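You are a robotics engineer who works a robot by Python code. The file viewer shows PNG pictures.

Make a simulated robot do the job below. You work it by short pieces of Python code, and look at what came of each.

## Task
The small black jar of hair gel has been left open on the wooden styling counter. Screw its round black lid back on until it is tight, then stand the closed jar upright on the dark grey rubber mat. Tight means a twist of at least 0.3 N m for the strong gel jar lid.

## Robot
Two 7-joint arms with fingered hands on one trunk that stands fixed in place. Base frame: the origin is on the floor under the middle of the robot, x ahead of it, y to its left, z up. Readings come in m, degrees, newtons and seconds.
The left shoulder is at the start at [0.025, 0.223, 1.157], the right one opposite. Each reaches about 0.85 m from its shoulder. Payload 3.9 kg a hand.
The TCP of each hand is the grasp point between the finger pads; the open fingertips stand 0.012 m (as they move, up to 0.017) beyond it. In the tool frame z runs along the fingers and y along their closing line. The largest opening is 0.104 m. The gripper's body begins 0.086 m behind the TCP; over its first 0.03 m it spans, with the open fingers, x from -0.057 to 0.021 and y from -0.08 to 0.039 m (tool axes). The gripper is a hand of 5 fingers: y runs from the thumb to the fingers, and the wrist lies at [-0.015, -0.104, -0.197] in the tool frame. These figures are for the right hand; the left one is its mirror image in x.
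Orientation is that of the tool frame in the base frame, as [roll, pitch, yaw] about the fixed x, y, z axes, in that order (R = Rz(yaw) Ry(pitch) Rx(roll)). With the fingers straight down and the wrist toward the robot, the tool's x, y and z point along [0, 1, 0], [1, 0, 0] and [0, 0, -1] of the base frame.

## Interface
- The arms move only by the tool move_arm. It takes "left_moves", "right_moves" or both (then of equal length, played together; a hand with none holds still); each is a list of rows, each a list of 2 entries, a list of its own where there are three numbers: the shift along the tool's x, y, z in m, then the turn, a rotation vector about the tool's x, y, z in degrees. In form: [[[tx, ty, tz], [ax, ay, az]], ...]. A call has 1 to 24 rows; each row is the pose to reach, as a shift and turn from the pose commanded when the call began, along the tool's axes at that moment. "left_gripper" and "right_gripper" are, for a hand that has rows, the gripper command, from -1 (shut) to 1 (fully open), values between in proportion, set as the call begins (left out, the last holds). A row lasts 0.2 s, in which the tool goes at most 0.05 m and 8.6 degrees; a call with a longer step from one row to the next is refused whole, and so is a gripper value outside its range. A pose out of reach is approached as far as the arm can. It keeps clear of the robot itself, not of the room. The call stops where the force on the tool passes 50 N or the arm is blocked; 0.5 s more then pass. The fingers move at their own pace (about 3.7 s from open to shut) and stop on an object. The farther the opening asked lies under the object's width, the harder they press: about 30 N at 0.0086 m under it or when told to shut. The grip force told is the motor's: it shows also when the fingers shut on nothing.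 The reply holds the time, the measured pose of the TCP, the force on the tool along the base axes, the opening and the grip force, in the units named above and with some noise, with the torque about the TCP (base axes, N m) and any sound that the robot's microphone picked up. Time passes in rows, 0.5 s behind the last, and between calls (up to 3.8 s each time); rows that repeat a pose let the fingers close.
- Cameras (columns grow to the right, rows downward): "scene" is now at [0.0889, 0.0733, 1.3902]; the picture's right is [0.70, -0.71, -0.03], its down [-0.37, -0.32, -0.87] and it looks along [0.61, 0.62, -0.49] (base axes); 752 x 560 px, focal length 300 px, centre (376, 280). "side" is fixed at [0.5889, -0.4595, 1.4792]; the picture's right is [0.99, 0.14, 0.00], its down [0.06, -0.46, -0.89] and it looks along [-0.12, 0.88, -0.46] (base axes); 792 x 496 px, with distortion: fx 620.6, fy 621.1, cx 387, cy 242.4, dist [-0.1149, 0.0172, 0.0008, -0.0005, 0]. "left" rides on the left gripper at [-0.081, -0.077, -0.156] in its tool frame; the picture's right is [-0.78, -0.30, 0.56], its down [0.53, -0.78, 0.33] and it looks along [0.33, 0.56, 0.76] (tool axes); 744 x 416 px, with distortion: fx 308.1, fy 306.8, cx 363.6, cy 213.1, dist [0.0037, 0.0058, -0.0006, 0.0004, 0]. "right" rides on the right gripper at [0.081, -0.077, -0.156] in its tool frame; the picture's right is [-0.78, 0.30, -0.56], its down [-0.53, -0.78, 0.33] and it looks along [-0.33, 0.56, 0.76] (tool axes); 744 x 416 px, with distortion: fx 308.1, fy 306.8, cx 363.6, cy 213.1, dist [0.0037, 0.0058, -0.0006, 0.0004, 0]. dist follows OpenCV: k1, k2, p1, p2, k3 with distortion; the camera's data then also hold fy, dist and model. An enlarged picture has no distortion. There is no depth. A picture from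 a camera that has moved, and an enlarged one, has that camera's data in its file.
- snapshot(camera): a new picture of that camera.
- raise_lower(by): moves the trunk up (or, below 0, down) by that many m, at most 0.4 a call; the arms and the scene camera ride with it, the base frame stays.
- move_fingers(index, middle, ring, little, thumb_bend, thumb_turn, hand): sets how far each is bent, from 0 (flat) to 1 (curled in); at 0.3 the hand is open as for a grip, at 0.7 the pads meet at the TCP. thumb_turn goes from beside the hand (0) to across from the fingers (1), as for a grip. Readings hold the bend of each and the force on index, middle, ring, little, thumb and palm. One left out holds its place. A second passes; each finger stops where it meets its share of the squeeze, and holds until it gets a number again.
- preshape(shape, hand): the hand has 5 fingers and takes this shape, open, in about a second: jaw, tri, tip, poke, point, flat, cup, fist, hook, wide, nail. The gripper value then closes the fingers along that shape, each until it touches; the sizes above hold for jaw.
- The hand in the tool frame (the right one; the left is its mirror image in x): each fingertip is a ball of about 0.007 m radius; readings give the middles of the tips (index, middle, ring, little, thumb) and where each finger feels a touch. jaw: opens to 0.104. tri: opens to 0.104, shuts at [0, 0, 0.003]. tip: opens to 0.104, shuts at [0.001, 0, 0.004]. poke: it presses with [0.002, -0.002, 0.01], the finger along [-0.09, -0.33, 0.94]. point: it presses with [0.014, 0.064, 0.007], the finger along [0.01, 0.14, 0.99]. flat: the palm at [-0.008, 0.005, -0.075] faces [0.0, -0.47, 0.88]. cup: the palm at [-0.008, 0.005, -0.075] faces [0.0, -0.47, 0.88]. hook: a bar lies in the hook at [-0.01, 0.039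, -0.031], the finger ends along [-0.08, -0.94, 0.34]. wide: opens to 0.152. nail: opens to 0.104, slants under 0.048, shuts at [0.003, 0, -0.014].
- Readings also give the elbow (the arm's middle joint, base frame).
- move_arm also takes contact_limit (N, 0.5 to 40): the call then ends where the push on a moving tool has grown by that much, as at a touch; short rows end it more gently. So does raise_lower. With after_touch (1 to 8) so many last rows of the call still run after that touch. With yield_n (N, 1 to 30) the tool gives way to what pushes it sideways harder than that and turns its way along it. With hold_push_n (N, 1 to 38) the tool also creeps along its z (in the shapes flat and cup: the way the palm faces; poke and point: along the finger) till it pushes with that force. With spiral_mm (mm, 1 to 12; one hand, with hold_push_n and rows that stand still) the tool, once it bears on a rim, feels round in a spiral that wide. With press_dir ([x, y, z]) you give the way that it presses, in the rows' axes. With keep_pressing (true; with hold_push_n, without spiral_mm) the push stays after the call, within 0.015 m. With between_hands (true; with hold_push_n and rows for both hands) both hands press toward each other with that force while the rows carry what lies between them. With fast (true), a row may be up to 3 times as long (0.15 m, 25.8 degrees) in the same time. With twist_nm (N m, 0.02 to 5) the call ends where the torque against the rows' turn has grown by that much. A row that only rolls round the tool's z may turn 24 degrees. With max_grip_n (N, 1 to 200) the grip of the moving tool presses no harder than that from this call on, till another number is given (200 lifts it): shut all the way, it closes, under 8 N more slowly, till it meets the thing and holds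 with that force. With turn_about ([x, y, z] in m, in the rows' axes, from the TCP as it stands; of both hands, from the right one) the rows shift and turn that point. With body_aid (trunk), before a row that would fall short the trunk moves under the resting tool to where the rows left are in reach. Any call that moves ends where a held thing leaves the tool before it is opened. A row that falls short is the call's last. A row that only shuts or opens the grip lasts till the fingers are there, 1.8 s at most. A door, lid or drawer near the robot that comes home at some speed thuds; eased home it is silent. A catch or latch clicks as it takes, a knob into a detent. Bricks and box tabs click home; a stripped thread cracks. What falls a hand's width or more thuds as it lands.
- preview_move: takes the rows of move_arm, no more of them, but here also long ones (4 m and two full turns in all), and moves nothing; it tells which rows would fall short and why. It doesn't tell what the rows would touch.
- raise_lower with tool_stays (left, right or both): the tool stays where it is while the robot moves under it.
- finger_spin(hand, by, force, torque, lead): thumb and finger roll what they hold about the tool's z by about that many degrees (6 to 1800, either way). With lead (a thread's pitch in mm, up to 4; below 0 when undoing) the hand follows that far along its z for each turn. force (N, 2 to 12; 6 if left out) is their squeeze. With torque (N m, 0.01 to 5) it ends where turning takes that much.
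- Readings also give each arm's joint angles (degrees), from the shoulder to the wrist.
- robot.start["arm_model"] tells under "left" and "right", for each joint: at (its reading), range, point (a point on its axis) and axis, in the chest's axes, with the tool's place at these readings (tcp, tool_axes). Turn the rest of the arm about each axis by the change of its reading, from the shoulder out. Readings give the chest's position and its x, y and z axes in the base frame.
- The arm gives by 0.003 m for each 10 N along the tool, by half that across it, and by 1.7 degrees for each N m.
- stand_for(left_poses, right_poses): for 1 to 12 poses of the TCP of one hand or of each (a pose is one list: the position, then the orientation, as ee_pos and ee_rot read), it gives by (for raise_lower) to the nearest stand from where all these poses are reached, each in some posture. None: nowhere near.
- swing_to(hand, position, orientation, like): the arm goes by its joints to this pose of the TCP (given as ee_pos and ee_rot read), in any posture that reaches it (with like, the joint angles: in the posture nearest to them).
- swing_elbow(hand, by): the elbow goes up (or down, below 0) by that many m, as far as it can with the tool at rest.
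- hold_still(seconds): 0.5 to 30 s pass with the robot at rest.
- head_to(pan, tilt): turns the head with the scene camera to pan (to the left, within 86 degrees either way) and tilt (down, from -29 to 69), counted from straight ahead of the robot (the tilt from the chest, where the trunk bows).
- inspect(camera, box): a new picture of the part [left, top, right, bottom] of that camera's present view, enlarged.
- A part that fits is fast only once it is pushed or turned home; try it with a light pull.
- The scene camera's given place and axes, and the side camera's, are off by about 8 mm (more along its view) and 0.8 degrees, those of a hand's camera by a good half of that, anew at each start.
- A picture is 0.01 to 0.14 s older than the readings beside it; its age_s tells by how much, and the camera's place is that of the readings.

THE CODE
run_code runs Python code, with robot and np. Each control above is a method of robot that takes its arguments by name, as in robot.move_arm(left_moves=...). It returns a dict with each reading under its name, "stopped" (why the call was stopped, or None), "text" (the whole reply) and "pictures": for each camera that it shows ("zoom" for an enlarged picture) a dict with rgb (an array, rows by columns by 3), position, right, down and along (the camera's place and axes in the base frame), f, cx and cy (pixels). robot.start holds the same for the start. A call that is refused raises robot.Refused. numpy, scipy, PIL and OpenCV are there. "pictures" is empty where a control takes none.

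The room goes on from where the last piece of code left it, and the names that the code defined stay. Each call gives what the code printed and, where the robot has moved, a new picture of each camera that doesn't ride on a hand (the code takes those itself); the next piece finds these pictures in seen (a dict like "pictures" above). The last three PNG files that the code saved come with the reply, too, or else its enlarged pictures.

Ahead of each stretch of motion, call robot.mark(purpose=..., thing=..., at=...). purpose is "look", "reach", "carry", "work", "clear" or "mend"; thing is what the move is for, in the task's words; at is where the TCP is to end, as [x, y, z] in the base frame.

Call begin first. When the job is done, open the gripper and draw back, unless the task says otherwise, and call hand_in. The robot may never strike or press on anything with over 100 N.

Request:
begin()

```text
The code runs in /workdir/runs/start0.
clock: 0.0
left_ee_pos: [0.4073, 0.421, 1.2049]
left_ee_rot: [-180.0, 0.1, 90.0]
left_contact_force: [-0.1, 0.3, -0.4]
left_moment: [-0.01, 0.03, 0.02]
left_finger_gap: 0.1035
left_grip_force: 0.1
left_shape: jaw
left_bend: [0.3, 0.3, 0.3, 0.3, 0.3, 0.97]
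left_finger forces: [0.1, 0.0, 0.0, 0.0, 0.0, 0.0]
left_fingertips: [[-0.0063, 0.0578, 0.0028], [0.011, 0.0593, 0.0033], [0.0277, 0.0592, 0.0007], [0.0428, 0.0566, -0.0191], [-0.0006, -0.0592, 0.0016]]
left_joint angles: [3.5, 110.4, 29.0, 102.5, 104.2, -77.8, 22.1]
left_elbow: [0.0433, 0.5263, 1.2783]
right_ee_pos: [0.3689, 0.0078, 1.2175]
right_ee_rot: [179.9, 0.1, 90.0]
right_contact_force: [-0.1, 0.1, -1.0]
right_moment: [0.0, 0.0, 0.01]
right_finger_gap: 0.1036
right_grip_force: 0.2
right_shape: jaw
right_bend: [0.3, 0.3, 0.3, 0.3, 0.3, 0.97]
right_finger forces: [0.0, 0.0, 0.0, 0.1, 0.1, 0.0]
right_fingertips: [[0.0058, 0.0581, 0.0024], [-0.0104, 0.0594, 0.0036], [-0.0281, 0.0589, 0.0002], [-0.0424, 0.0573, -0.0183], [0.0009, -0.0582, 0.0023]]
right_joint angles: [139.6, 18.8, -89.6, 106.0, -80.3, 90.8, -92.6]
right_elbow: [0.2424, -0.3105, 1.3863]
trunk travel left (down, up): [-0.274, 0.118]
chest position: [-0.0155, 0.0022, 1.159]
chest axes: [[0.9987, -0.0003, -0.0514], [0.0002, 1.0, -0.0018], [0.0514, 0.0018, 0.9987]]
head pan, tilt: [44.6, 27.2]
at 0 s; pictures: scene, side
```

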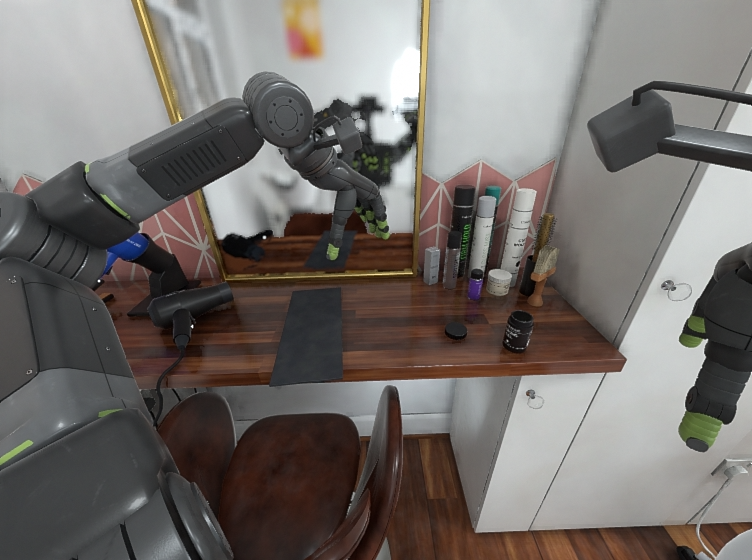

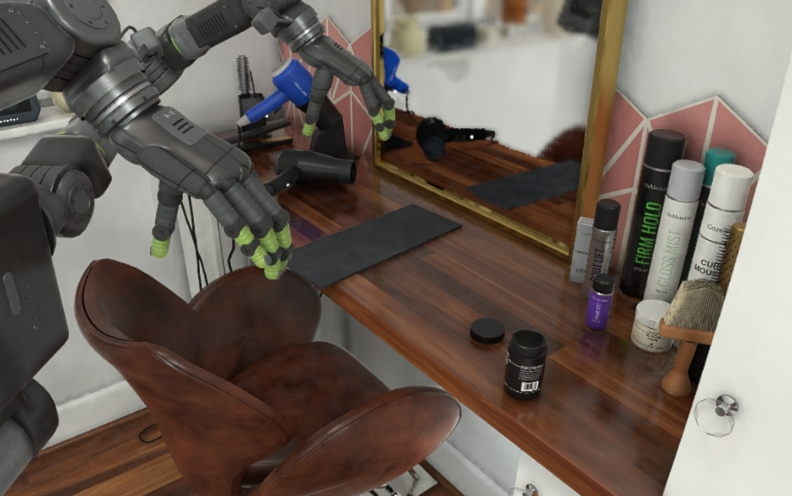

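```python
import json
print({k:(v if k not in('pictures','text') else None) for k,v in robot.start.items()})
for c,p in robot.start['pictures'].items():
    print(c,{k:v for k,v in p.items() if k!='rgb'})
a=robot.inspect(camera='scene',box=[430,290,550,370])
b=robot.inspect(camera='side',box=[450,300,580,410])
for r in (a,b):
    print({k:v for k,v in r['pictures']['zoom'].items() if k!='rgb'}, r['pictures']['zoom']['rgb'].shape)
```

```text
{'stopped': None, 'text': None, 'clock': 0.0, 'left_ee_pos': [0.4073, 0.421, 1.2049], 'left_ee_rot': [-180.0, 0.1, 90.0], 'left_contact_force': [-0.1, 0.3, -0.4], 'left_moment': [-0.01, 0.03, 0.02], 'left_finger_gap': 0.1035, 'left_grip_force': 0.1, 'left_shape': 'jaw', 'left_bend': [0.3, 0.3, 0.3, 0.3, 0.3, 0.97], 'left_finger forces': [0.1, 0.0, 0.0, 0.0, 0.0, 0.0], 'left_fingertips': [[-0.0063, 0.0578, 0.0028], [0.011, 0.0593, 0.0033], [0.0277, 0.0592, 0.0007], [0.0428, 0.0566, -0.0191], [-0.0006, -0.0592, 0.0016]], 'left_joint angles': [3.5, 110.4, 29.0, 102.5, 104.2, -77.8, 22.1], 'left_elbow': [0.0433, 0.5263, 1.2783], 'right_ee_pos': [0.3689, 0.0078, 1.2175], 'right_ee_rot': [179.9, 0.1, 90.0], 'right_contact_force': [-0.1, 0.1, -1.0], 'right_moment': [0.0, 0.0, 0.01], 'right_finger_gap': 0.1036, 'right_grip_force': 0.2, 'right_shape': 'jaw', 'right_bend': [0.3, 0.3, 0.3, 0.3, 0.3, 0.97], 'right_finger forces': [0.0, 0.0, 0.0, 0.1, 0.1, 0.0], 'right_fingertips': [[0.0058, 0.0581, 0.0024], [-0.0104, 0.0594, 0.0036], [-0.0281, 0.0589, 0.0002], [-0.0424, 0.0573, -0.0183], [0.0009, -0.0582, 0.0023]], 'right_joint angles': [139.6, 18.8, -89.6, 106.0, -80.3, 90.8, -92.6], 'right_elbow': [0.2424, -0.3105, 1.3863], 'trunk travel left (down, up)': [-0.274, 0.118], 'chest position': [-0.0155, 0.0022, 1.159], 'chest axes': [[0.9987, -0.0003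, -0.0514], [0.0002, 1.0, -0.0018], [0.0514, 0.0018, 0.9987]], 'head pan, tilt': [44.6, 27.2], 'pictures': None, 'arm_model': {'left': {'at': [3.46, 110.38, 29.05, 102.49, 104.17, -77.84, 22.12], 'range': [[-66.0, 170.0], [-23.0, 147.0], [-147.0, 147.0], [2.0, 144.0], [-164.0, 164.0], [-115.0, 115.0], [-172.0, 172.0]], 'point': [[0.0398, 0.1514, 0.0009], [0.0398, 0.2209, 0.001], [0.0377, 0.313, 0.0353], [0.0498, 0.5244, 0.1256], [0.1333, 0.5063, 0.1752], [0.3039, 0.4305, 0.2614], [0.3392, 0.4306, 0.2192]], 'axis': [[0.0001, -1.0, -0.0018], [0.9982, 0.0, 0.0604], [0.0211, -0.9368, -0.3493], [0.5341, 0.3059, -0.7881], [-0.8297, 0.3685, -0.4193], [-0.288, -0.926, -0.2441], [-0.6422, -0.0023, 0.7665]], 'slides': [False, False, False, False, False, False, False], 'tcp': [0.4184, 0.4161, 0.0698], 'tool_axes': [[-0.0007, 1.0, 0.0024], [0.9987, 0.0006, 0.0516], [0.0516, 0.0024, -0.9987]]}, 'right': {'at': [139.56, 18.83, -89.57, 106.04, -80.27, 90.84, -92.64], 'range': [[-66.0, 170.0], [-23.0, 147.0], [-147.0, 147.0], [2.0, 144.0], [-164.0, 164.0], [-115.0, 115.0], [-172.0, 172.0]], 'point': [[0.0398, -0.1557, 0.0003], [0.0398, -0.2252, 0.0002], [0.1002, -0.257, 0.0709], [0.245, -0.3124, 0.241], [0.2605, -0.2168, 0.2605], [0.2658, -0.0114, 0.2694], [0.3011, -0.0113, 0.2273]], 'axis': [[0.0001, -1.0, -0.0018], [0.7611, 0.0013, -0.6486], [0.6139, -0.3241, 0.7198], [-0.7627, -0.0083, 0.6467], [0.026, 0.9987, 0.0435], [-0.7659, 0.0479, -0.6412], [0.642, 0.002, -0.7667]], 'slides': [False, False, False, False, False, False, False], 'tcp': [0.3803, 0.0041, 0.0779], 'tool_axes': [[0.0001, 1.0, 0.0027], [0.9987, -0.0003, 0.0514], [0.0514, 0.0026, -0.9987]]}}}
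scene {'position': array([0.0889, 0.0733, 1.3902]), 'right': array([ 0.701 , -0.7123, -0.0348]), 'down': array([-0.3703, -0.3219, -0.8713]), 'along': array([ 0.6095,  0.6237, -0.4895]), 'f': 300.0, 'cx': 376.0, 'cy': 280.0, 'age_s': 0.017}
right {'position': array([0.291 , 0.0895, 1.372 ]), 'right': array([ 0.2955, -0.7755,  0.558 ]), 'down': array([-0.7776, -0.5345, -0.331 ]), 'along': array([ 0.555 , -0.3361, -0.761 ]), 'f': 308.1, 'cx': 363.6, 'cy': 213.1, 'fy': 306.8, 'dist': array([ 0.0037,  0.0058, -0.0006,  0.0004,  0.    ]), 'model': 'radial', 'age_s': 0.036}
left {'position': array([0.3293, 0.3381, 1.3615]), 'right': array([-0.2957, -0.777 , -0.5557]), 'down': array([-0.7775,  0.5338, -0.3324]), 'along': array([ 0.5549,  0.3338, -0.762 ]), 'f': 308.1, 'cx': 363.6, 'cy': 213.1, 'fy': 306.8, 'dist': array([ 0.0037,  0.0058, -0.0006,  0.0004,  0.    ]), 'model': 'radial', 'age_s': 0.043}
side {'position': array([ 0.5889, -0.4595,  1.4792]), 'right': array([0.9907, 0.1362, 0.    ]), 'down': array([ 0.063 , -0.4583, -0.8866]), 'along': array([-0.1207,  0.8783, -0.4626]), 'f': 620.6, 'cx': 387.0, 'cy': 242.4, 'fy': 621.1, 'dist': array([-0.1149,  0.0172,  0.0008, -0.0005,  0.    ]), 'model': 'radial', 'age_s': 0.02}
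{'position': array([0.0889, 0.0733, 1.3902]), 'right': array([ 0.701 , -0.7123, -0.0348]), 'down': array([-0.3703, -0.3219, -0.8713]), 'along': array([ 0.6095,  0.6237, -0.4895]), 'f': 1880.3, 'cx': -338.4, 'cy': -33.3, 'age_s': 0.017} (560, 752, 3)
{'position': array([ 0.5889, -0.4595,  1.4792]), 'right': array([0.9907, 0.1362, 0.    ]), 'down': array([ 0.063 , -0.4583, -0.8866]), 'along': array([-0.1207,  0.8783, -0.4626]), 'f': 2734.7, 'cx': -177.0, 'cy': -254.2, 'age_s': 0.02} (498, 792, 3)
at 0 s; pictures: 002_zoom.png, 003_zoom.png
```

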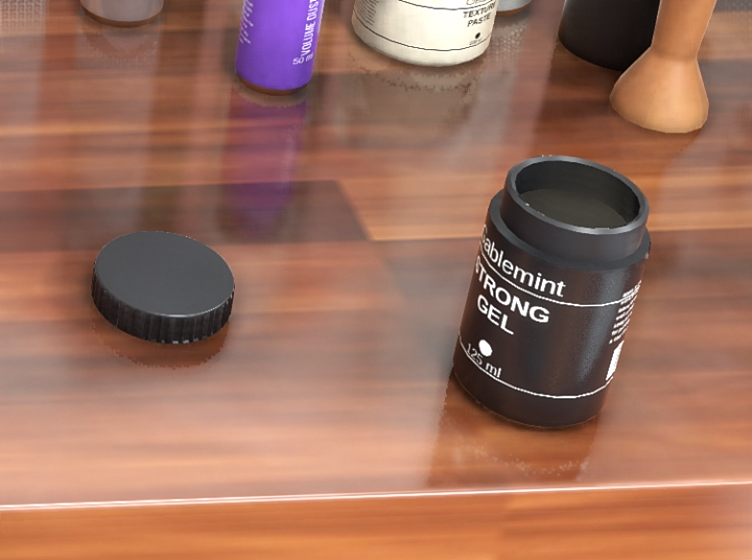

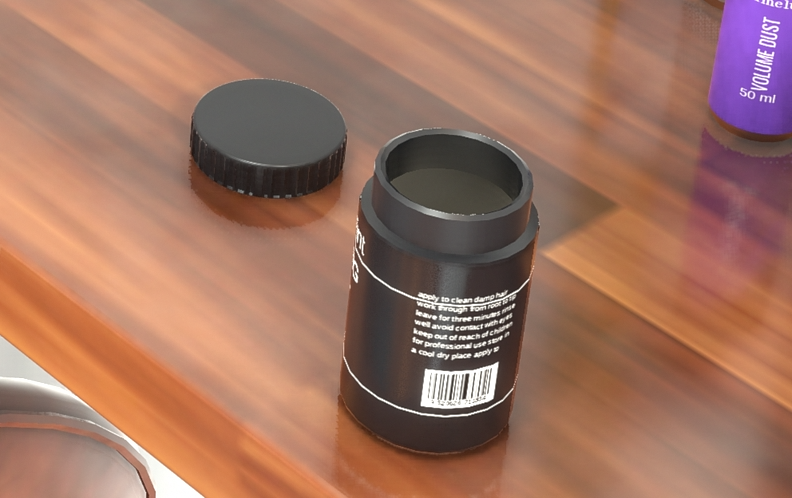

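```python
import cv2
from PIL import Image
from scipy.spatial.transform import Rotation as Rot
def ray(p,u,v):
    fx=p['f']; fy=p.get('fy',fx)
    if 'dist' in p and p['dist'] is not None:
        K=np.array([[fx,0,p['cx']],[0,fy,p['cy']],[0,0,1]])
        x,y=cv2.undistortPoints(np.array([[[u,v]]],float),K,np.array(p['dist'],float))[0,0]
    else: x,y=(u-p['cx'])/fx,(v-p['cy'])/fy
    d=np.array(p['right'])*x+np.array(p['down'])*y+np.array(p['along'])
    return np.array(p['position'],float),d/np.linalg.norm(d)
def proj(p,P):
    P=np.atleast_2d(P)-np.array(p['position'])
    M=np.array([p['right'],p['down'],p['along']])
    c=np.linalg.solve(M.T,P.T).T
    fx=p['f']; fy=p.get('fy',fx)
    K=np.array([[fx,0,p['cx']],[0,fy,p['cy']],[0,0,1]])
    d=np.array(p['dist'],float) if 'dist' in p else np.zeros(5)
    return cv2.projectPoints(c,np.zeros(3),np.zeros(3),K,d)[0][:,0]
def tri(*rs):
    A=np.zeros((3,3));b=np.zeros(3)
    for o,d in rs:
        M=np.eye(3)-np.outer(d,d);A+=M;b+=M@o
    P=np.linalg.solve(A,b)
    return P,[float(np.linalg.norm(np.cross(P-o,d))) for o,d in rs]
def onz(r,z):
    o,d=r;return o+d*(z-o[2])/d[2]
za=a['pictures']['zoom'];zb=b['pictures']['zoom']
print('lid top',tri(ray(za,164,273),ray(zb,269,122)))
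print('jar top',tri(ray(za,577,195),ray(zb,453,173)))
S=robot.start['pictures']
print('mat corners')
for (u1,v1),(u2,v2) in [((292,290),(413,205)),((341,288),(462,224)),((342,380),(321,287))]:
    print(tri(ray(S['scene'],u1,v1),ray(S['side'],u2,v2)))
Image.fromarray(S['left']['rgb']).save('l.png');Image.fromarray(S['right']['rgb']).save('r.png')
```

```text
lid top (array([0.63772672, 0.35673672, 0.91109364]), [0.0014680910153190123, 0.0014680910153190808])
jar top (array([0.68569741, 0.22965317, 0.98591456]), [0.0008811997045591916, 0.0008811997045593801])
mat corners
(array([0.47150921, 0.84937994, 0.89773574]), [0.005679369560725227, 0.005679369560725278])
(array([0.58553825, 0.74292038, 0.90202584]), [0.00028618669269755135, 0.0002861866926976284])
(array([0.34557279, 0.45008685, 0.90193195]), [0.000983424891420079, 0.000983424891419994])
at 0 s; pictures: l.png, r.png
```

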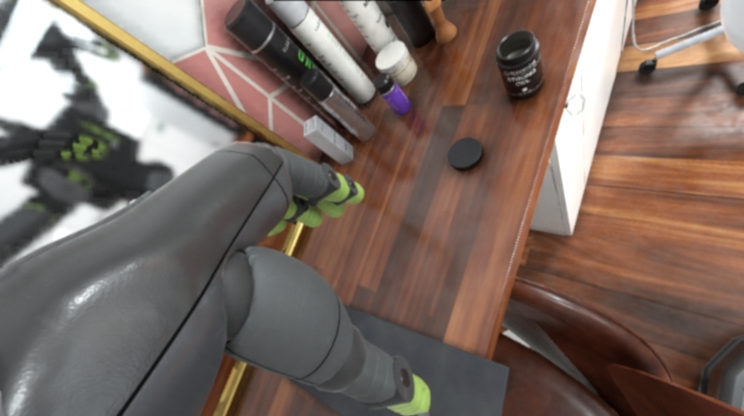

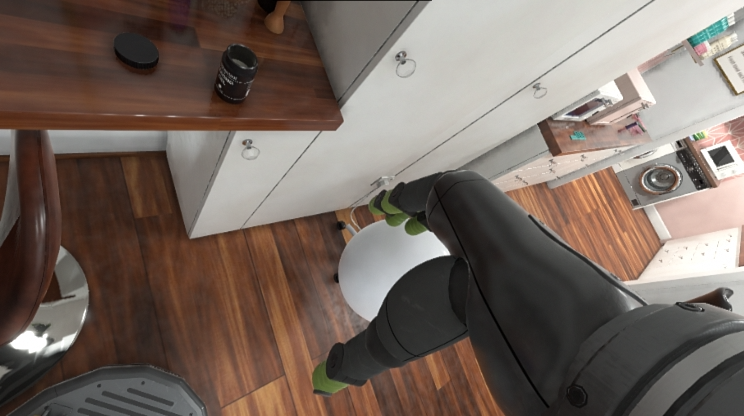

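```python
c=robot.inspect(camera='left',box=[430,20,570,180]); zc=c['pictures']['zoom']
d=robot.inspect(camera='right',box=[100,20,280,115]); zd=d['pictures']['zoom']
for z in (zc,zd): print({k:v for k,v in z.items() if k!='rgb'}, z['rgb'].shape)
```

```text
{'position': array([0.3293, 0.3381, 1.3615]), 'right': array([-0.2957, -0.777 , -0.5557]), 'down': array([-0.7775,  0.5338, -0.3324]), 'along': array([ 0.5549,  0.3338, -0.762 ]), 'f': 802.2, 'cx': 18.1, 'cy': 502.7, 'age_s': 0.043} (417, 744, 3)
{'position': array([0.291 , 0.0895, 1.372 ]), 'right': array([ 0.2955, -0.7755,  0.558 ]), 'down': array([-0.7776, -0.5345, -0.331 ]), 'along': array([ 0.555 , -0.3361, -0.761 ]), 'f': 1283.3, 'cx': 1091.2, 'cy': 814.1, 'age_s': 0.036} (417, 744, 3)
at 0 s; pictures: 004_zoom.png, 005_zoom.png
```

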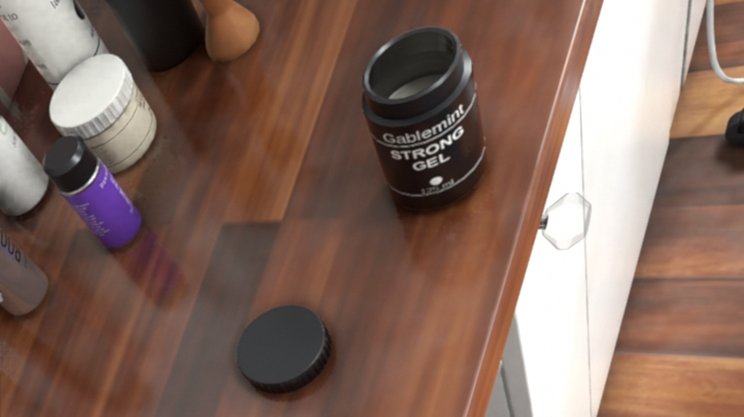

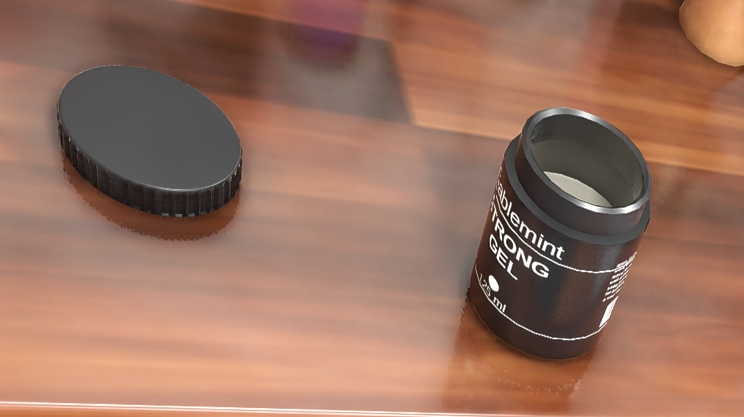

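```python
Z=[za,zb,zc,zd]
lidpx=[(164,273),(269,122),(281.5,345),(150,127.5)]
jarpx=[(577,195),(453,173),(412,66),(586,161)]
for name,px in (('lid',lidpx),('jar',jarpx)):
    rs=[ray(z,*q) for z,q in zip(Z,px)]
    print(name,tri(*rs))
    print('  hands+side',tri(rs[1],rs[2],rs[3]),' hands',tri(rs[2],rs[3]))
from scipy.optimize import least_squares
# bundle with priors
cams0=[S['scene'],S['side'],S['left'],S['right']]
sig=[(0.006,0.7),(0.006,0.7),(0.0035,0.4),(0.0035,0.4)]
def adj(p,dx):
    q=dict(p);R=Rot.from_rotvec(dx[3:]).as_matrix()
    q['position']=np.array(p['position'])+dx[:3]
    for k in('right','down','along'):q[k]=R@np.array(p[k])
    return q
obs=[] # (pt, cam, pic, u,v)
for i in range(4):
    obs.append((0,i,Z[i],*lidpx[i]));obs.append((1,i,Z[i],*jarpx[i]))
# plank corners
for i,q in {0:(338,181),1:(619,204),2:(220,223),3:(389,41)}.items(): pass
obs+= [(2,0,za,338,181),(2,2,zc,221,223),(2,3,zd,389,41)]
obs+= [(3,0,za,372,240),(3,1,zb,620,205),(3,2,zc,280,222),(3,3,zd,413,124)]
P0=[tri(*[ray(o[2],o[3],o[4]) for o in obs if o[0]==k]) for k in range(4)]
for p in P0: print(p)
print(tri(ray(za,372,240),ray(zb,545,253),ray(zc,280,222),ray(zd,413,124)))
```

```text
lid (array([0.63119703, 0.33338651, 0.92432006]), [0.018163819304112847, 0.00478559807109778, 0.008446256472645082, 0.009286387229927117])
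  hands+side (array([0.63261004, 0.32512139, 0.92700922]), [0.004655107241973267, 0.0012357544332088255, 0.003604826068285414])  hands (array([0.63423612, 0.32502902, 0.92125628]), [0.0007142475092831859, 0.0007142475092830339])
jar (array([0.67582418, 0.20759301, 1.00064101]), [0.019436508949058767, 0.006465985085143055, 0.011628148903443944, 0.0075268908867858276])
  hands+side (array([0.67752476, 0.19903189, 1.00328826]), [0.00480333388222799, 0.0026590281461171994, 0.005507677847717683])  hands (array([0.67105397, 0.19854104, 1.00654277]), [0.003221291826950899, 0.0032212918269508566])
(array([0.63119703, 0.33338651, 0.92432006]), [0.018163819304112847, 0.00478559807109778, 0.008446256472645082, 0.009286387229927117])
(array([0.67582418, 0.20759301, 1.00064101]), [0.019436508949058767, 0.006465985085143055, 0.011628148903443944, 0.0075268908867858276])
(array([0.73645039, 0.31516349, 0.92383931]), [0.018376607386662885, 0.00871872323902332, 0.012890650906667297])
(array([0.73183621, 0.29336965, 0.91109335]), [0.020979945527306455, 0.025168925207487466, 0.014057629594071551, 0.014276793818278498])
(array([0.72179257, 0.28951788, 0.91164367]), [0.01988069677147274, 0.005034030363591263, 0.0097586162204283, 0.009863540039091788])
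at 0 s; pictures: none, as the robot has not moved
```

```python
def Rm(e): return Rot.from_euler('xyz',e,degrees=True).as_matrix()
def tips(r,h): return np.array(r[h+'_ee_pos'])+np.array(r[h+'_fingertips'])@Rm(r[h+'_ee_rot']).T
st=robot.start
TL=tips(st,'left');TR=tips(st,'right')
def over(p,pts,name,col=(255,0,0),r=3):
    im=np.ascontiguousarray(p['rgb']).copy()
    for u,v in proj(p,pts):
        if abs(u)<5000 and abs(v)<5000: cv2.circle(im,(int(round(u)),int(round(v))),r,col,-1)
    Image.fromarray(im).save(name)
e1=robot.inspect(camera='scene',box=[305,190,410,270])['pictures']['zoom']
e2=robot.inspect(camera='side',box=[285,70,415,150])['pictures']['zoom']
e3=robot.inspect(camera='side',box=[135,190,305,296])['pictures']['zoom']
over(e1,TL,'e1.png');over(e2,TL,'e2.png');over(e3,TR,'e3.png')
print(proj(e1,TL),proj(e2,TL),proj(e3,TR))
```

```text
[[611.92882534 294.46676186]
 [566.32843521 280.04079319]
 [519.72331042 257.10242231]
 [469.33596882 175.65603961]
 [239.3104364  427.6568269 ]] [[606.81986243 385.38968702]
 [622.56474748 366.67995808]
 [631.20374524 337.00331339]
 [629.12094259 242.8942788 ]
 [144.21742757 354.35634564]] [[679.78379049 282.32506868]
 [662.70864019 327.42450753]
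 [630.91447444 356.93359535]
 [589.07624136 305.96120722]
 [113.70447441 256.93705686]]
at 0 s; pictures: e1.png, e2.png, e3.png
```

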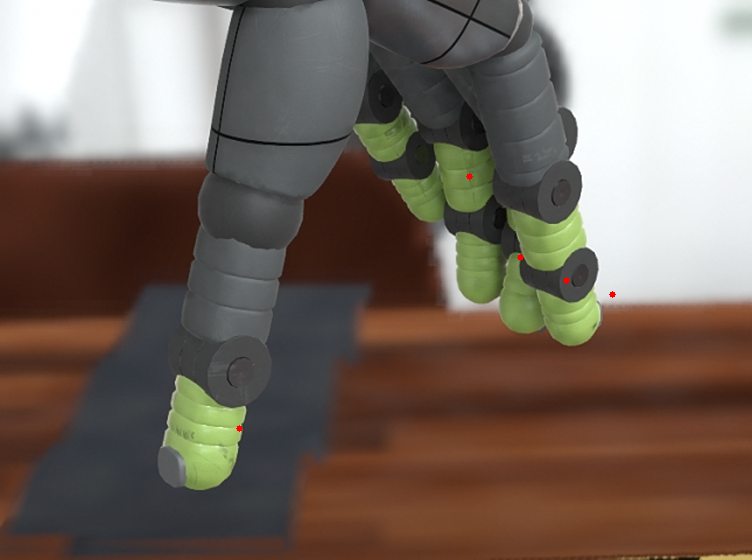

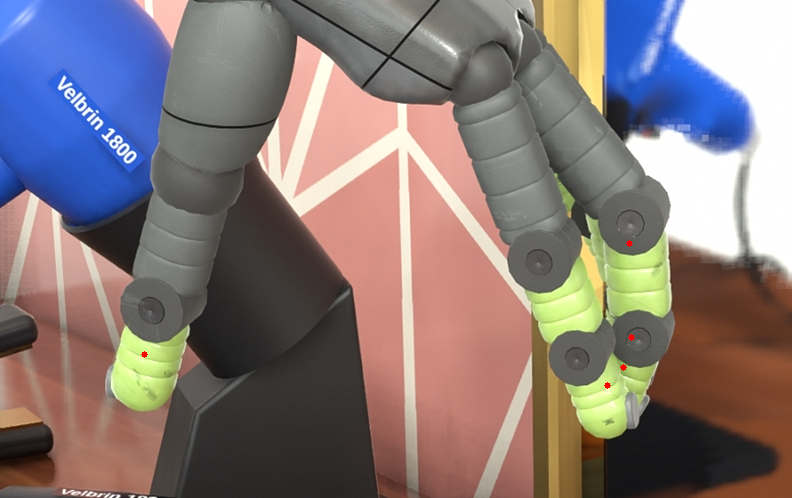

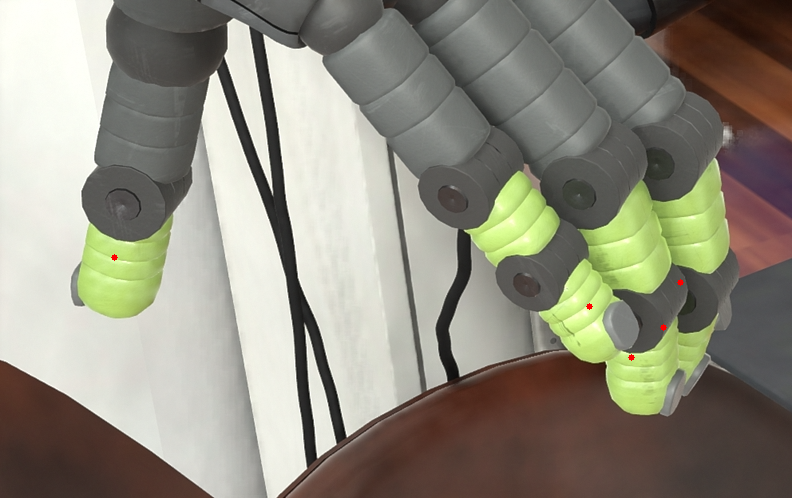

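```python
e4=robot.inspect(camera='right',box=[270,170,480,410])['pictures']['zoom']
e5=robot.inspect(camera='left',box=[250,160,520,416])['pictures']['zoom']
e6=robot.inspect(camera='scene',box=[500,270,752,460])['pictures']['zoom']
over(e4,TR,'e1.png',r=2);over(e5,TL,'e2.png',r=2);over(e6,TR,'e3.png',r=2)
print(proj(e4,TR),proj(e5,TL),proj(e6,TR))
```

```text
[[380.27742304  42.64137753]
 [408.26624191  62.49788985]
 [443.38381145  82.84585161]
 [498.28716501  89.91608355]
 [287.69253849 345.23850761]] [[312.42955796  60.11621403]
 [283.55420901  78.89941817]
 [253.49923724  96.49394999]
 [199.51363332 104.9732541 ]
 [395.55919073 345.09646919]] [[636.37258713 191.0606848 ]
 [716.63554899 217.50847134]
 [822.76666894 239.03013406]
 [961.98327136 212.34690515]
 [660.36775559 476.22974105]]
at 0 s; pictures: e1.png, e2.png, e3.png
```

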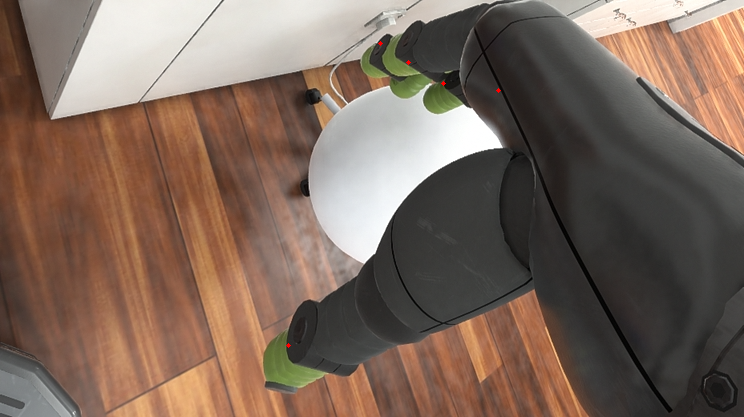

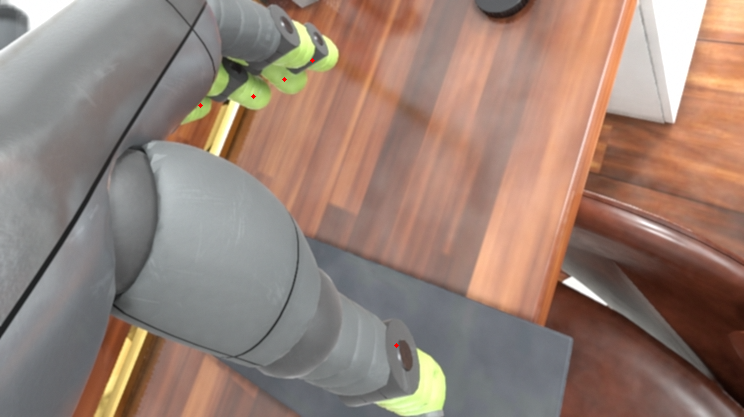

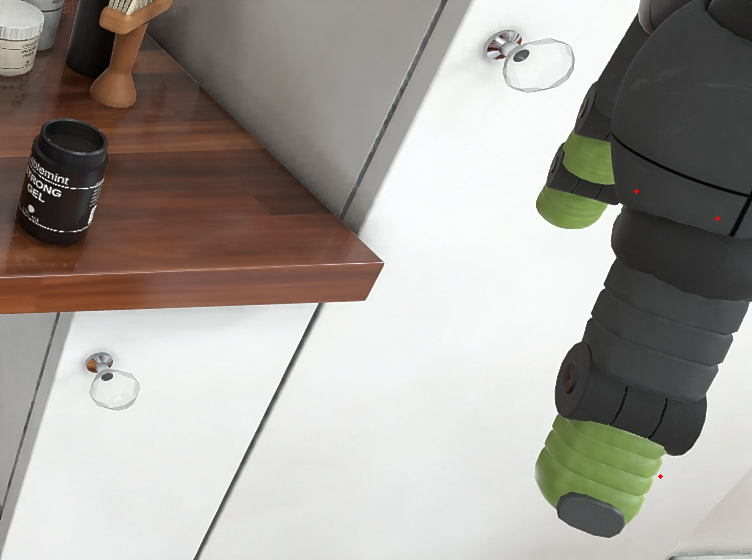

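```python
known=[(0,e1,TL[4],199,458),(0,e1,TL[0],572,320),(0,e1,TL[1],526,308),(0,e1,TL[2],479,281),(0,e1,TL[3],427,200),
(0,e6,TR[0],571,199),(0,e6,TR[4],592,482),
(1,e2,TL[4],142,382),(1,e2,TL[0],604,413),(1,e3,TR[4],118,283),(1,e3,TR[3],597,330),(1,e3,TR[2],640,384),
(3,e4,TR[0],378,61),(3,e4,TR[1],405,81),(3,e4,TR[2],440,98),(3,e4,TR[4],289,364),
(2,e5,TL[0],322,54),(2,e5,TL[1],290,77),(2,e5,TL[2],255,95),(2,e5,TL[4],414,384)]
pts={'lid':[(i,Z[i],*lidpx[i]) for i in range(4)],'jar':[(i,Z[i],*jarpx[i]) for i in range(4)],
'p1':[(0,za,338,181),(1,zb,620,205),(2,zc,221,223),(3,zd,389,41)],
'p2':[(0,za,372,240),(1,zb,545,253),(2,zc,280,222),(3,zd,413,124)],
'cornT':[(0,e6,383,263),(3,S['right'],343,121)],
'cornB':[(0,e6,366,300),(3,S['right'],335,130)],
'matNR':[(0,S['scene'],342,380),(1,S['side'],321,287),(2,e5,573,337)],
'matFR':[(0,S['scene'],341,288),(1,S['side'],462,224)],
'matFL':[(0,S['scene'],292,290),(1,S['side'],413,205)],
'cab':[(0,S['scene'],474,531),(3,e4,51,119),(2,e5,675,124)]}
names=list(pts)
def solve(sigs,pts,known):
    names=list(pts)
    x0=np.r_[np.zeros(24),np.concatenate([tri(*[ray(o[1],o[2],o[3]) for o in pts[n]])[0] for n in names])]
    def res(x,show=False):
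        C=x[:24].reshape(4,6);P=x[24:].reshape(-1,3);r=[]
        for i in range(4):
            M=np.array([cams0[i]['right'],cams0[i]['down'],cams0[i]['along']])
            r+=list((M@C[i,:3])/np.array([1,1,2])/sigs[i][0])+list(np.degrees(C[i,3:])/sigs[i][1])
        for i,p,X,u,v in known:
            dist=np.linalg.norm(X-p['position'])
            e=(proj(adj(p,C[i]),X)[0]-[u,v])/p['f']*dist/0.001;r+=list(e)
            if show:print('k',i,e.round(1))
        for n,X in zip(names,P):
            for i,p,u,v in pts[n]:
                e=(proj(adj(p,C[i]),X)[0]-[u,v])/max(1.0,p['f']/800);r+=list(e)
                if show:print(n,i,e.round(1))
        return np.array(r)
    s=least_squares(res,x0,loss='soft_l1',x_scale=0.01);res(s.x,True)
    C=s.x[:24].reshape(4,6)
    for i in range(4):
        M=np.array([cams0[i]['right'],cams0[i]['down'],cams0[i]['along']])
        print(i,(M@C[i,:3]*1000).round(1),np.degrees(C[i,3:]).round(2))
    Pd=dict(zip(names,s.x[24:].reshape(-1,3)))
    for n in names:print(n,Pd[n].round(4))
    return C,Pd
C,Pd=solve([(0.006,0.7),(0.006,0.7),(0.01,1.0),(0.004,0.5)],pts,known)
```

```text
k 0 [ 0.1 -0.8]
k 0 [-0.8  0.1]
k 0 [-0.5 -0.6]
k 0 [-0.2  0.4]
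k 0 [0.3 0.4]
k 0 [2.8 1.6]
k 0 [-0.5 -0.9]
k 1 [-0. -0.]
k 1 [-0.1 -0.1]
k 1 [ 0.4 -0.1]
k 1 [-0.   0.3]
k 1 [-0.4 -0.4]
k 3 [0.3 0.2]
k 3 [ 0.5 -0.3]
k 3 [0.3 0.9]
k 3 [-0.9 -1.7]
k 2 [-0.5  0.8]
k 2 [-0.5 -0.3]
k 2 [0.3 0.1]
k 2 [ 0.8 -0.4]
lid 0 [0.1 0.2]
lid 1 [-0.6 -0.4]
lid 2 [-1.2 -0.5]
lid 3 [-0.1  0.8]
jar 0 [0.2 0.1]
jar 1 [-0.3  0.2]
jar 2 [-0.1 -0.1]
jar 3 [-0.1 -0.2]
p1 0 [ 0.  -0.4]
p1 1 [ 0.9 -0. ]
p1 2 [1.5 0.5]
p1 3 [-0.1 -0.4]
p2 0 [-0.3  0.3]
p2 1 [0.  0.1]
p2 2 [ 0.1 -0.1]
p2 3 [ 0.  -0.3]
cornT 0 [-0.1 -0. ]
cornT 3 [0.4 0.1]
cornB 0 [-0.2 -0. ]
cornB 3 [0.8 0.2]
matNR 0 [ 1.2 -2.1]
matNR 1 [0.  0.8]
matNR 2 [-0.   0.4]
matFR 0 [-0.1 -0.8]
matFR 1 [-0.1  0.4]
matFL 0 [0.1 1.5]
matFL 1 [ 0.2 -0.7]
cab 0 [0.9 0. ]
cab 3 [-0.5  0.1]
cab 2 [-0.1 -0.1]
0 [ 1.3 -4.7 -5.6] [-0.32 -0.42 -0.86]
1 [-3.1 -2.4 -1.8] [ 0.24  0.02 -0.24]
2 [-2.9  0.3 20.8] [ 0.1  -0.3   0.53]
3 [ 3.7 -5.5 -6.3] [ 0.86 -0.    0.5 ]
lid [0.6356 0.3387 0.9296]
jar [0.6826 0.2139 1.0022]
p1 [0.7564 0.3245 0.916 ]
p2 [0.7278 0.2956 0.9148]
cornT [0.8016 0.0204 0.9179]
cornB [0.8077 0.0189 0.8767]
matNR [0.3521 0.4327 0.9206]
matFR [0.5872 0.7153 0.9226]
matFL [0.4755 0.8184 0.9166]
cab [0.6814 0.185  0.0529]
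at 0 s; pictures: none, as the robot has not moved
```

```python
def circ(c,r,n=60):
    t=np.linspace(0,2*np.pi,n,endpoint=False);return np.c_[c[0]+r*np.cos(t),c[1]+r*np.sin(t),np.full(n,c[2])]
L=Pd['lid'].copy();J=Pd['jar'].copy();zt=0.916
model=np.vstack([circ(L,0.027),circ([L[0],L[1],zt],0.027),circ(J,0.023),circ([J[0],J[1],J[2]-0.012],0.0265),circ([J[0],J[1],zt],0.0265)])
for i,n in ((0,'e1.png'),(1,'e2.png'),(3,'e3.png')): over(adj(Z[i],C[i]),model,n,r=1)
sc=adj(S['scene'],C[0]);sd=adj(S['side'],C[1])
for n,q in dict(edgeL=(135,377),edgeR=(627,358),brush=(535,303),paste=(498,289),purple=(474,298),box=(430,282),clear=(450,286),matNL=(271,385),matNR=(342,380),wallR=(548,280),mirrorR=(415,277),mirrorL=(224,282)).items():
    print(n,onz(ray(sc,*q),zt).round(3))
for n,q1,q2 in [('brush top',(547,248),(700,283)),('purple top',(477,271),(604,277)),('mousse top',(527,191),(735,170)),('gloss',(487,198),(688,164))]:
    print(n,tri(ray(sc,*q1),ray(sd,*q2)))
```

```text
edgeL [0.055 0.769 0.916]
edgeR [0.809 0.02  0.916]
brush [0.9   0.243 0.916]
paste [0.905 0.353 0.916]
purple [0.811 0.382 0.916]
box [0.806 0.533 0.916]
clear [0.826 0.471 0.916]
matNL [0.242 0.531 0.916]
matNR [0.349 0.434 0.916]
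wallR [1.062 0.259 0.916]
mirrorR [0.801 0.589 0.916]
mirrorL [0.358 1.046 0.916]
brush top (array([0.89735562, 0.24962478, 1.08208028]), [0.0005220509586119619, 0.0005220509586117405])
purple top (array([0.80928038, 0.38520789, 1.00489003]), [6.250403336839452e-05, 6.250403336845086e-05])
mousse top (array([0.94639526, 0.34328841, 1.20405109]), [4.472750677496563e-05, 4.472750677496979e-05])
gloss (array([0.91638342, 0.43599195, 1.17699707]), [0.0003660547598007818, 0.00036605475980105144])
at 0 s; pictures: e1.png, e2.png, e3.png
```

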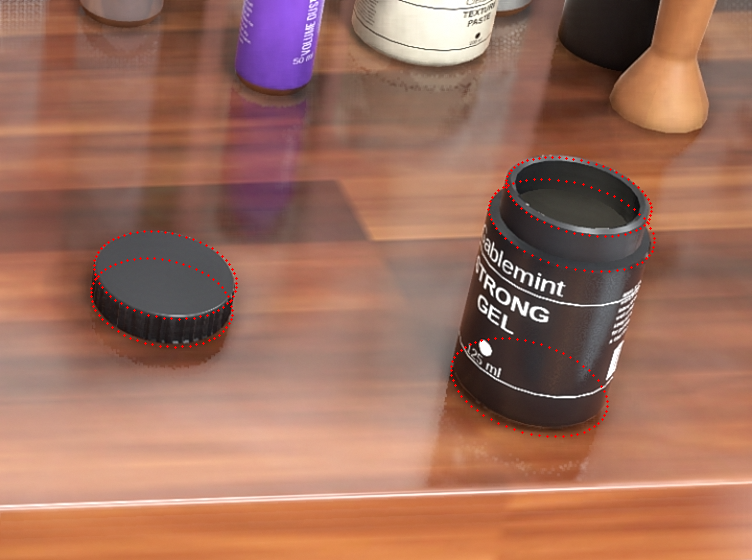

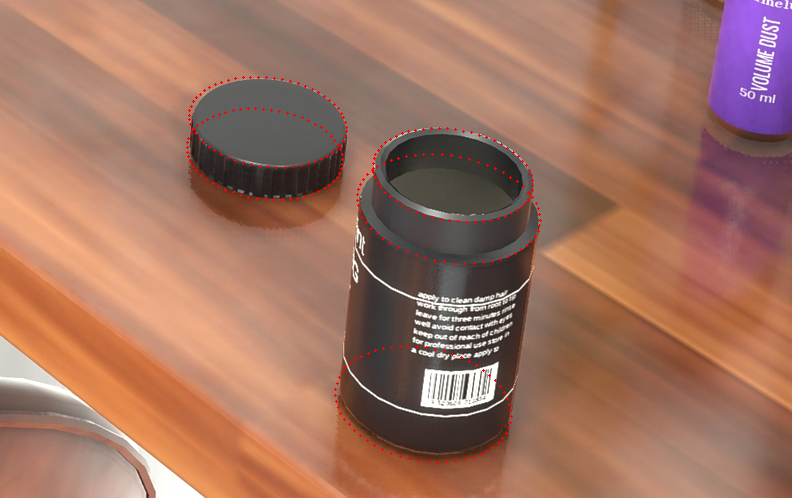

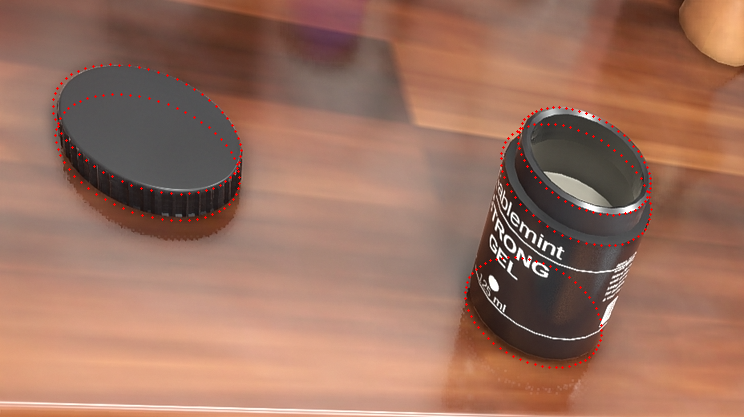

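```python
from scipy.spatial.transform import Slerp
def eul(R): return Rot.from_matrix(R).as_euler('xyz',degrees=True)
def Rdown(yaw): return Rm([180,0,yaw])
def Rside(head,pitch):
    h,a=np.radians([head,pitch])
    z=np.array([np.cos(h)*np.cos(a),np.sin(h)*np.cos(a),-np.sin(a)])
    y=np.array([np.sin(h),-np.cos(h),0]);x=np.cross(y,z)
    return np.c_[x,y,z]
def pose(p,R): return [float(v) for v in np.r_[p,eul(R)]]
def rel(p0,R0,p,R): return [[float(v) for v in R0.T@(np.array(p)-p0)],[float(v) for v in Rot.from_matrix(R0.T@R).as_rotvec(degrees=True)]]
cur={h:(np.array(st[h+'_ee_pos']),Rm(st[h+'_ee_rot'])) for h in('left','right')}
for head in (45,55,62,70):
    for pit in (0,10,20):
        r=robot.stand_for(right_poses=[pose([J[0],J[1],0.965],Rside(head,pit))])
        print(head,pit,r['text'].replace('\n',' | ')[:200])
for yaw in (20,30,45,90,135,150,165):
    r=robot.stand_for(left_poses=[pose([J[0],J[1],1.008],Rdown(yaw))])
    print(yaw,r['text'].replace('\n',' | ')[:200])
for n,q1,q2 in [('armrest R front',(391,387),(458,405)),('armrest L',(210,393),(305,275))]:
    print(n,tri(ray(sc,*q1),ray(sd,*q2)))
```

```text
code9:15: UserWarning: Gimbal lock detected. Setting third angle to zero since it is not possible to uniquely determine all angles.
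  r=robot.stand_for(right_poses=[pose([J[0],J[1],0.965],Rside(head,pit))])
45 0 by: -0.2
45 10 by: -0.2
45 20 by: -0.2
55 0 by: -0.2
55 10 by: -0.2
55 20 by: -0.2
62 0 by: -0.2
62 10 by: -0.2
62 20 by: -0.2
70 0 by: -0.2
70 10 by: -0.2
70 20 by: -0.2
20 by: None
30 by: None
45 by: -0.1
90 by: -0.1
135 by: -0.1
150 by: -0.1
165 by: None
armrest R front (array([0.60432949, 0.52287667, 0.60634169]), [0.002788220257588419, 0.0027882202575885526])
armrest L (array([0.18506373, 0.89874368, 0.65732165]), [0.0059405990393091145, 0.00594059903930898])
at 0 s; pictures: scene, side
```

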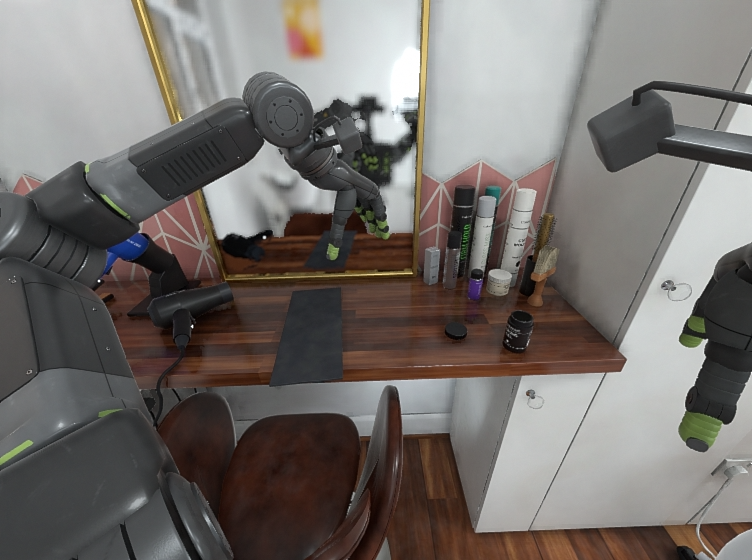

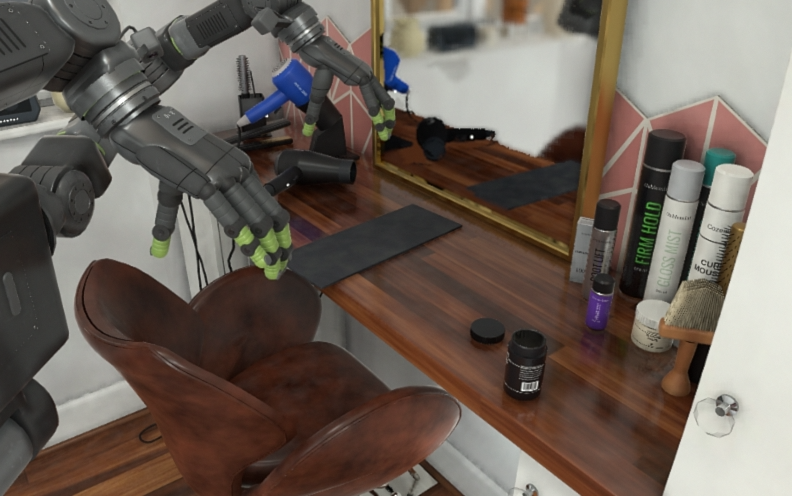

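```python
import warnings;warnings.filterwarnings('ignore')
AM=st['arm_model']
def fk(h,q,cp,cA):
    m=AM[h];R=np.eye(3);t=np.zeros(3);P=[]
    for i in range(7):
        a=np.array(m['axis'][i]);a=a/np.linalg.norm(a);p=np.array(m['point'][i])
        P.append(R@p+t)
        Ri=Rot.from_rotvec(a*np.radians(q[i]-m['at'][i])).as_matrix()
        t=R@(p-Ri@p)+t;R=R@Ri
    W=np.array(cA).T
    return cp+W@(R@np.array(m['tcp'])+t),W@R@np.array(m['tool_axes']).T,cp+np.array(P)@W.T
cp=np.array(st['chest position']);cA=st['chest axes']
for h in('left','right'):
    p,R,P=fk(h,st[h+'_joint angles'],cp,cA);print(p.round(4),eul(R).round(1),P.round(3))
    for e in (2,10,20,30,45,60):
        q=list(st[h+'_joint angles']);q[3]=e;P=fk(h,q,cp,cA)[2];print(e,np.linalg.norm(P[5]-P[1]).round(3))
print(robot.preview_move(right_moves=[rel(*cur['right'],[J[0],J[1],0.965],Rside(60,10))])['text'])
print(robot.preview_move(left_moves=[rel(*cur['left'],[L[0],L[1],0.935],Rdown(135))])['text'])
```

```text
[0.406  0.4182 1.2065] [180.  -0.  90.] [[0.024 0.154 1.158]
 [0.024 0.223 1.158]
 [0.024 0.315 1.192]
 [0.041 0.527 1.281]
 [0.127 0.509 1.326]
 [0.301 0.433 1.404]
 [0.335 0.433 1.36 ]]
2 0.631
10 0.631
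20 0.627
30 0.619
45 0.597
60 0.566
[0.3685 0.0066 1.2175] [ 1.799e+02 -1.000e-01  8.990e+01] [[ 0.024 -0.154  1.158]
 [ 0.024 -0.223  1.158]
 [ 0.088 -0.255  1.225]
 [ 0.241 -0.31   1.388]
 [ 0.258 -0.214  1.406]
 [ 0.264 -0.009  1.415]
 [ 0.297 -0.009  1.371]]
2 0.631
10 0.631
20 0.627
30 0.619
45 0.597
60 0.566
right hand would fall short: row 1 (row 1: joint 5 at its end (1 is at the shoulder); short by 0.075 m and 14.0 degrees; another posture of the arm reaches the last pose; with body_aid the robot looks for a place from which the rows are in reach)
right fingertips at the last pose, as now bent (base frame): [[0.734, 0.188, 0.97], [0.734, 0.186, 0.953], [0.731, 0.18, 0.937], [0.718, 0.163, 0.925], [0.632, 0.245, 0.964]]
every row is in reach
left fingertips at the last pose, as now bent (base frame): [[0.68, 0.374, 0.933], [0.669, 0.387, 0.932], [0.657, 0.4, 0.936], [0.645, 0.408, 0.955], [0.593, 0.296, 0.934]]
at 0 s; pictures: scene, side
```

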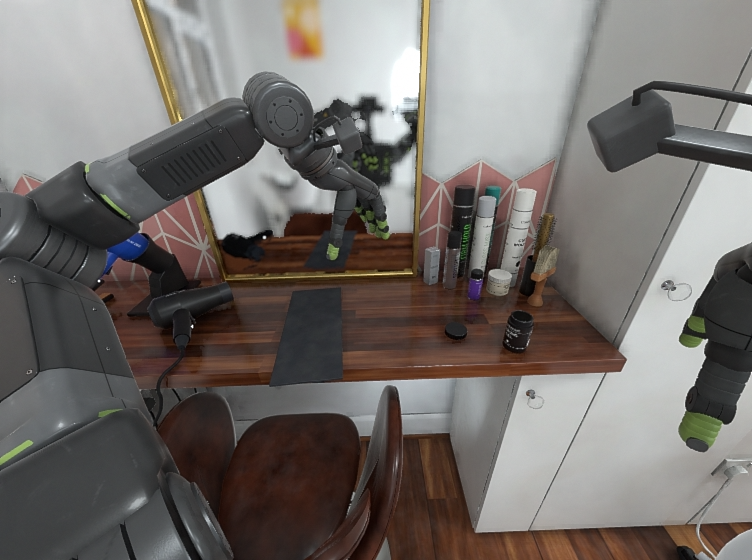

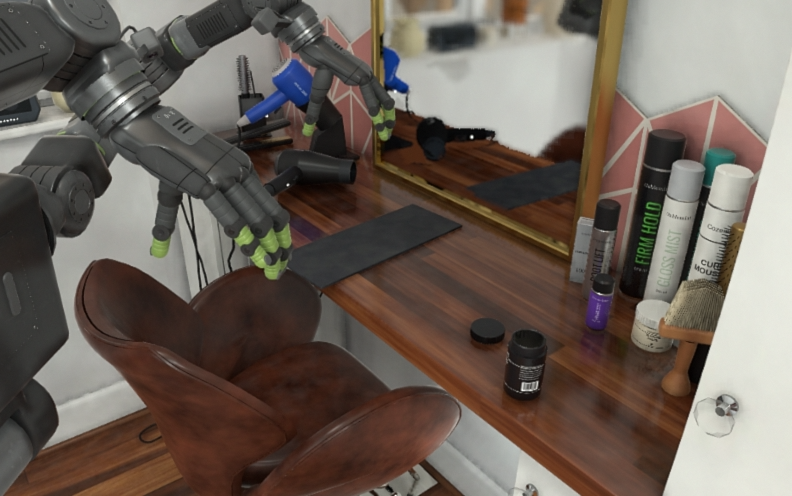

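```python
import time
t0=time.time()
sh=np.array([0.024,-0.223,1.158])
wr=np.array([-0.015,-0.104,-0.197])
for el in (0,20,45,70):
    dvec=np.array([np.cos(np.radians(el)),0,-np.sin(np.radians(el))])
    R=Rot.from_euler('y',el,degrees=True).as_matrix()@Rside(28,3)
    out=[]
    for dd in np.arange(0.58,0.95,0.02):
        r=robot.stand_for(right_poses=[pose(sh+dvec*dd-R@wr,R)])
        out.append((round(float(dd),2),r['by']))
        if r['by'] is None:break
    print(el,out,time.time()-t0)
```

```text
0 [(0.58, -0.2), (0.6, -0.2), (0.62, -0.2), (0.64, None)] 0.554863452911377
20 [(0.58, -0.2), (0.6, -0.2), (0.62, -0.2), (0.64, -0.2), (0.66, -0.2), (0.68, -0.2), (0.7, -0.2), (0.72, -0.2), (0.74, None)] 1.8147335052490234
45 [(0.58, -0.1), (0.6, -0.1), (0.62, -0.2), (0.64, -0.2), (0.66, -0.2), (0.68, -0.2), (0.7, -0.2), (0.72, -0.2), (0.74, -0.2), (0.76, -0.2), (0.78, -0.2), (0.8, -0.2), (0.82, None)] 3.738339900970459
70 [(0.58, -0.1), (0.6, -0.1), (0.62, -0.1), (0.64, -0.2), (0.66, -0.2), (0.68, -0.2), (0.7, -0.2), (0.72, -0.2), (0.74, -0.2), (0.76, -0.2), (0.78, -0.2), (0.8, -0.2), (0.82, -0.2), (0.84, -0.2), (0.86, None)] 5.8991923332214355
at 0 s; pictures: scene, side
```

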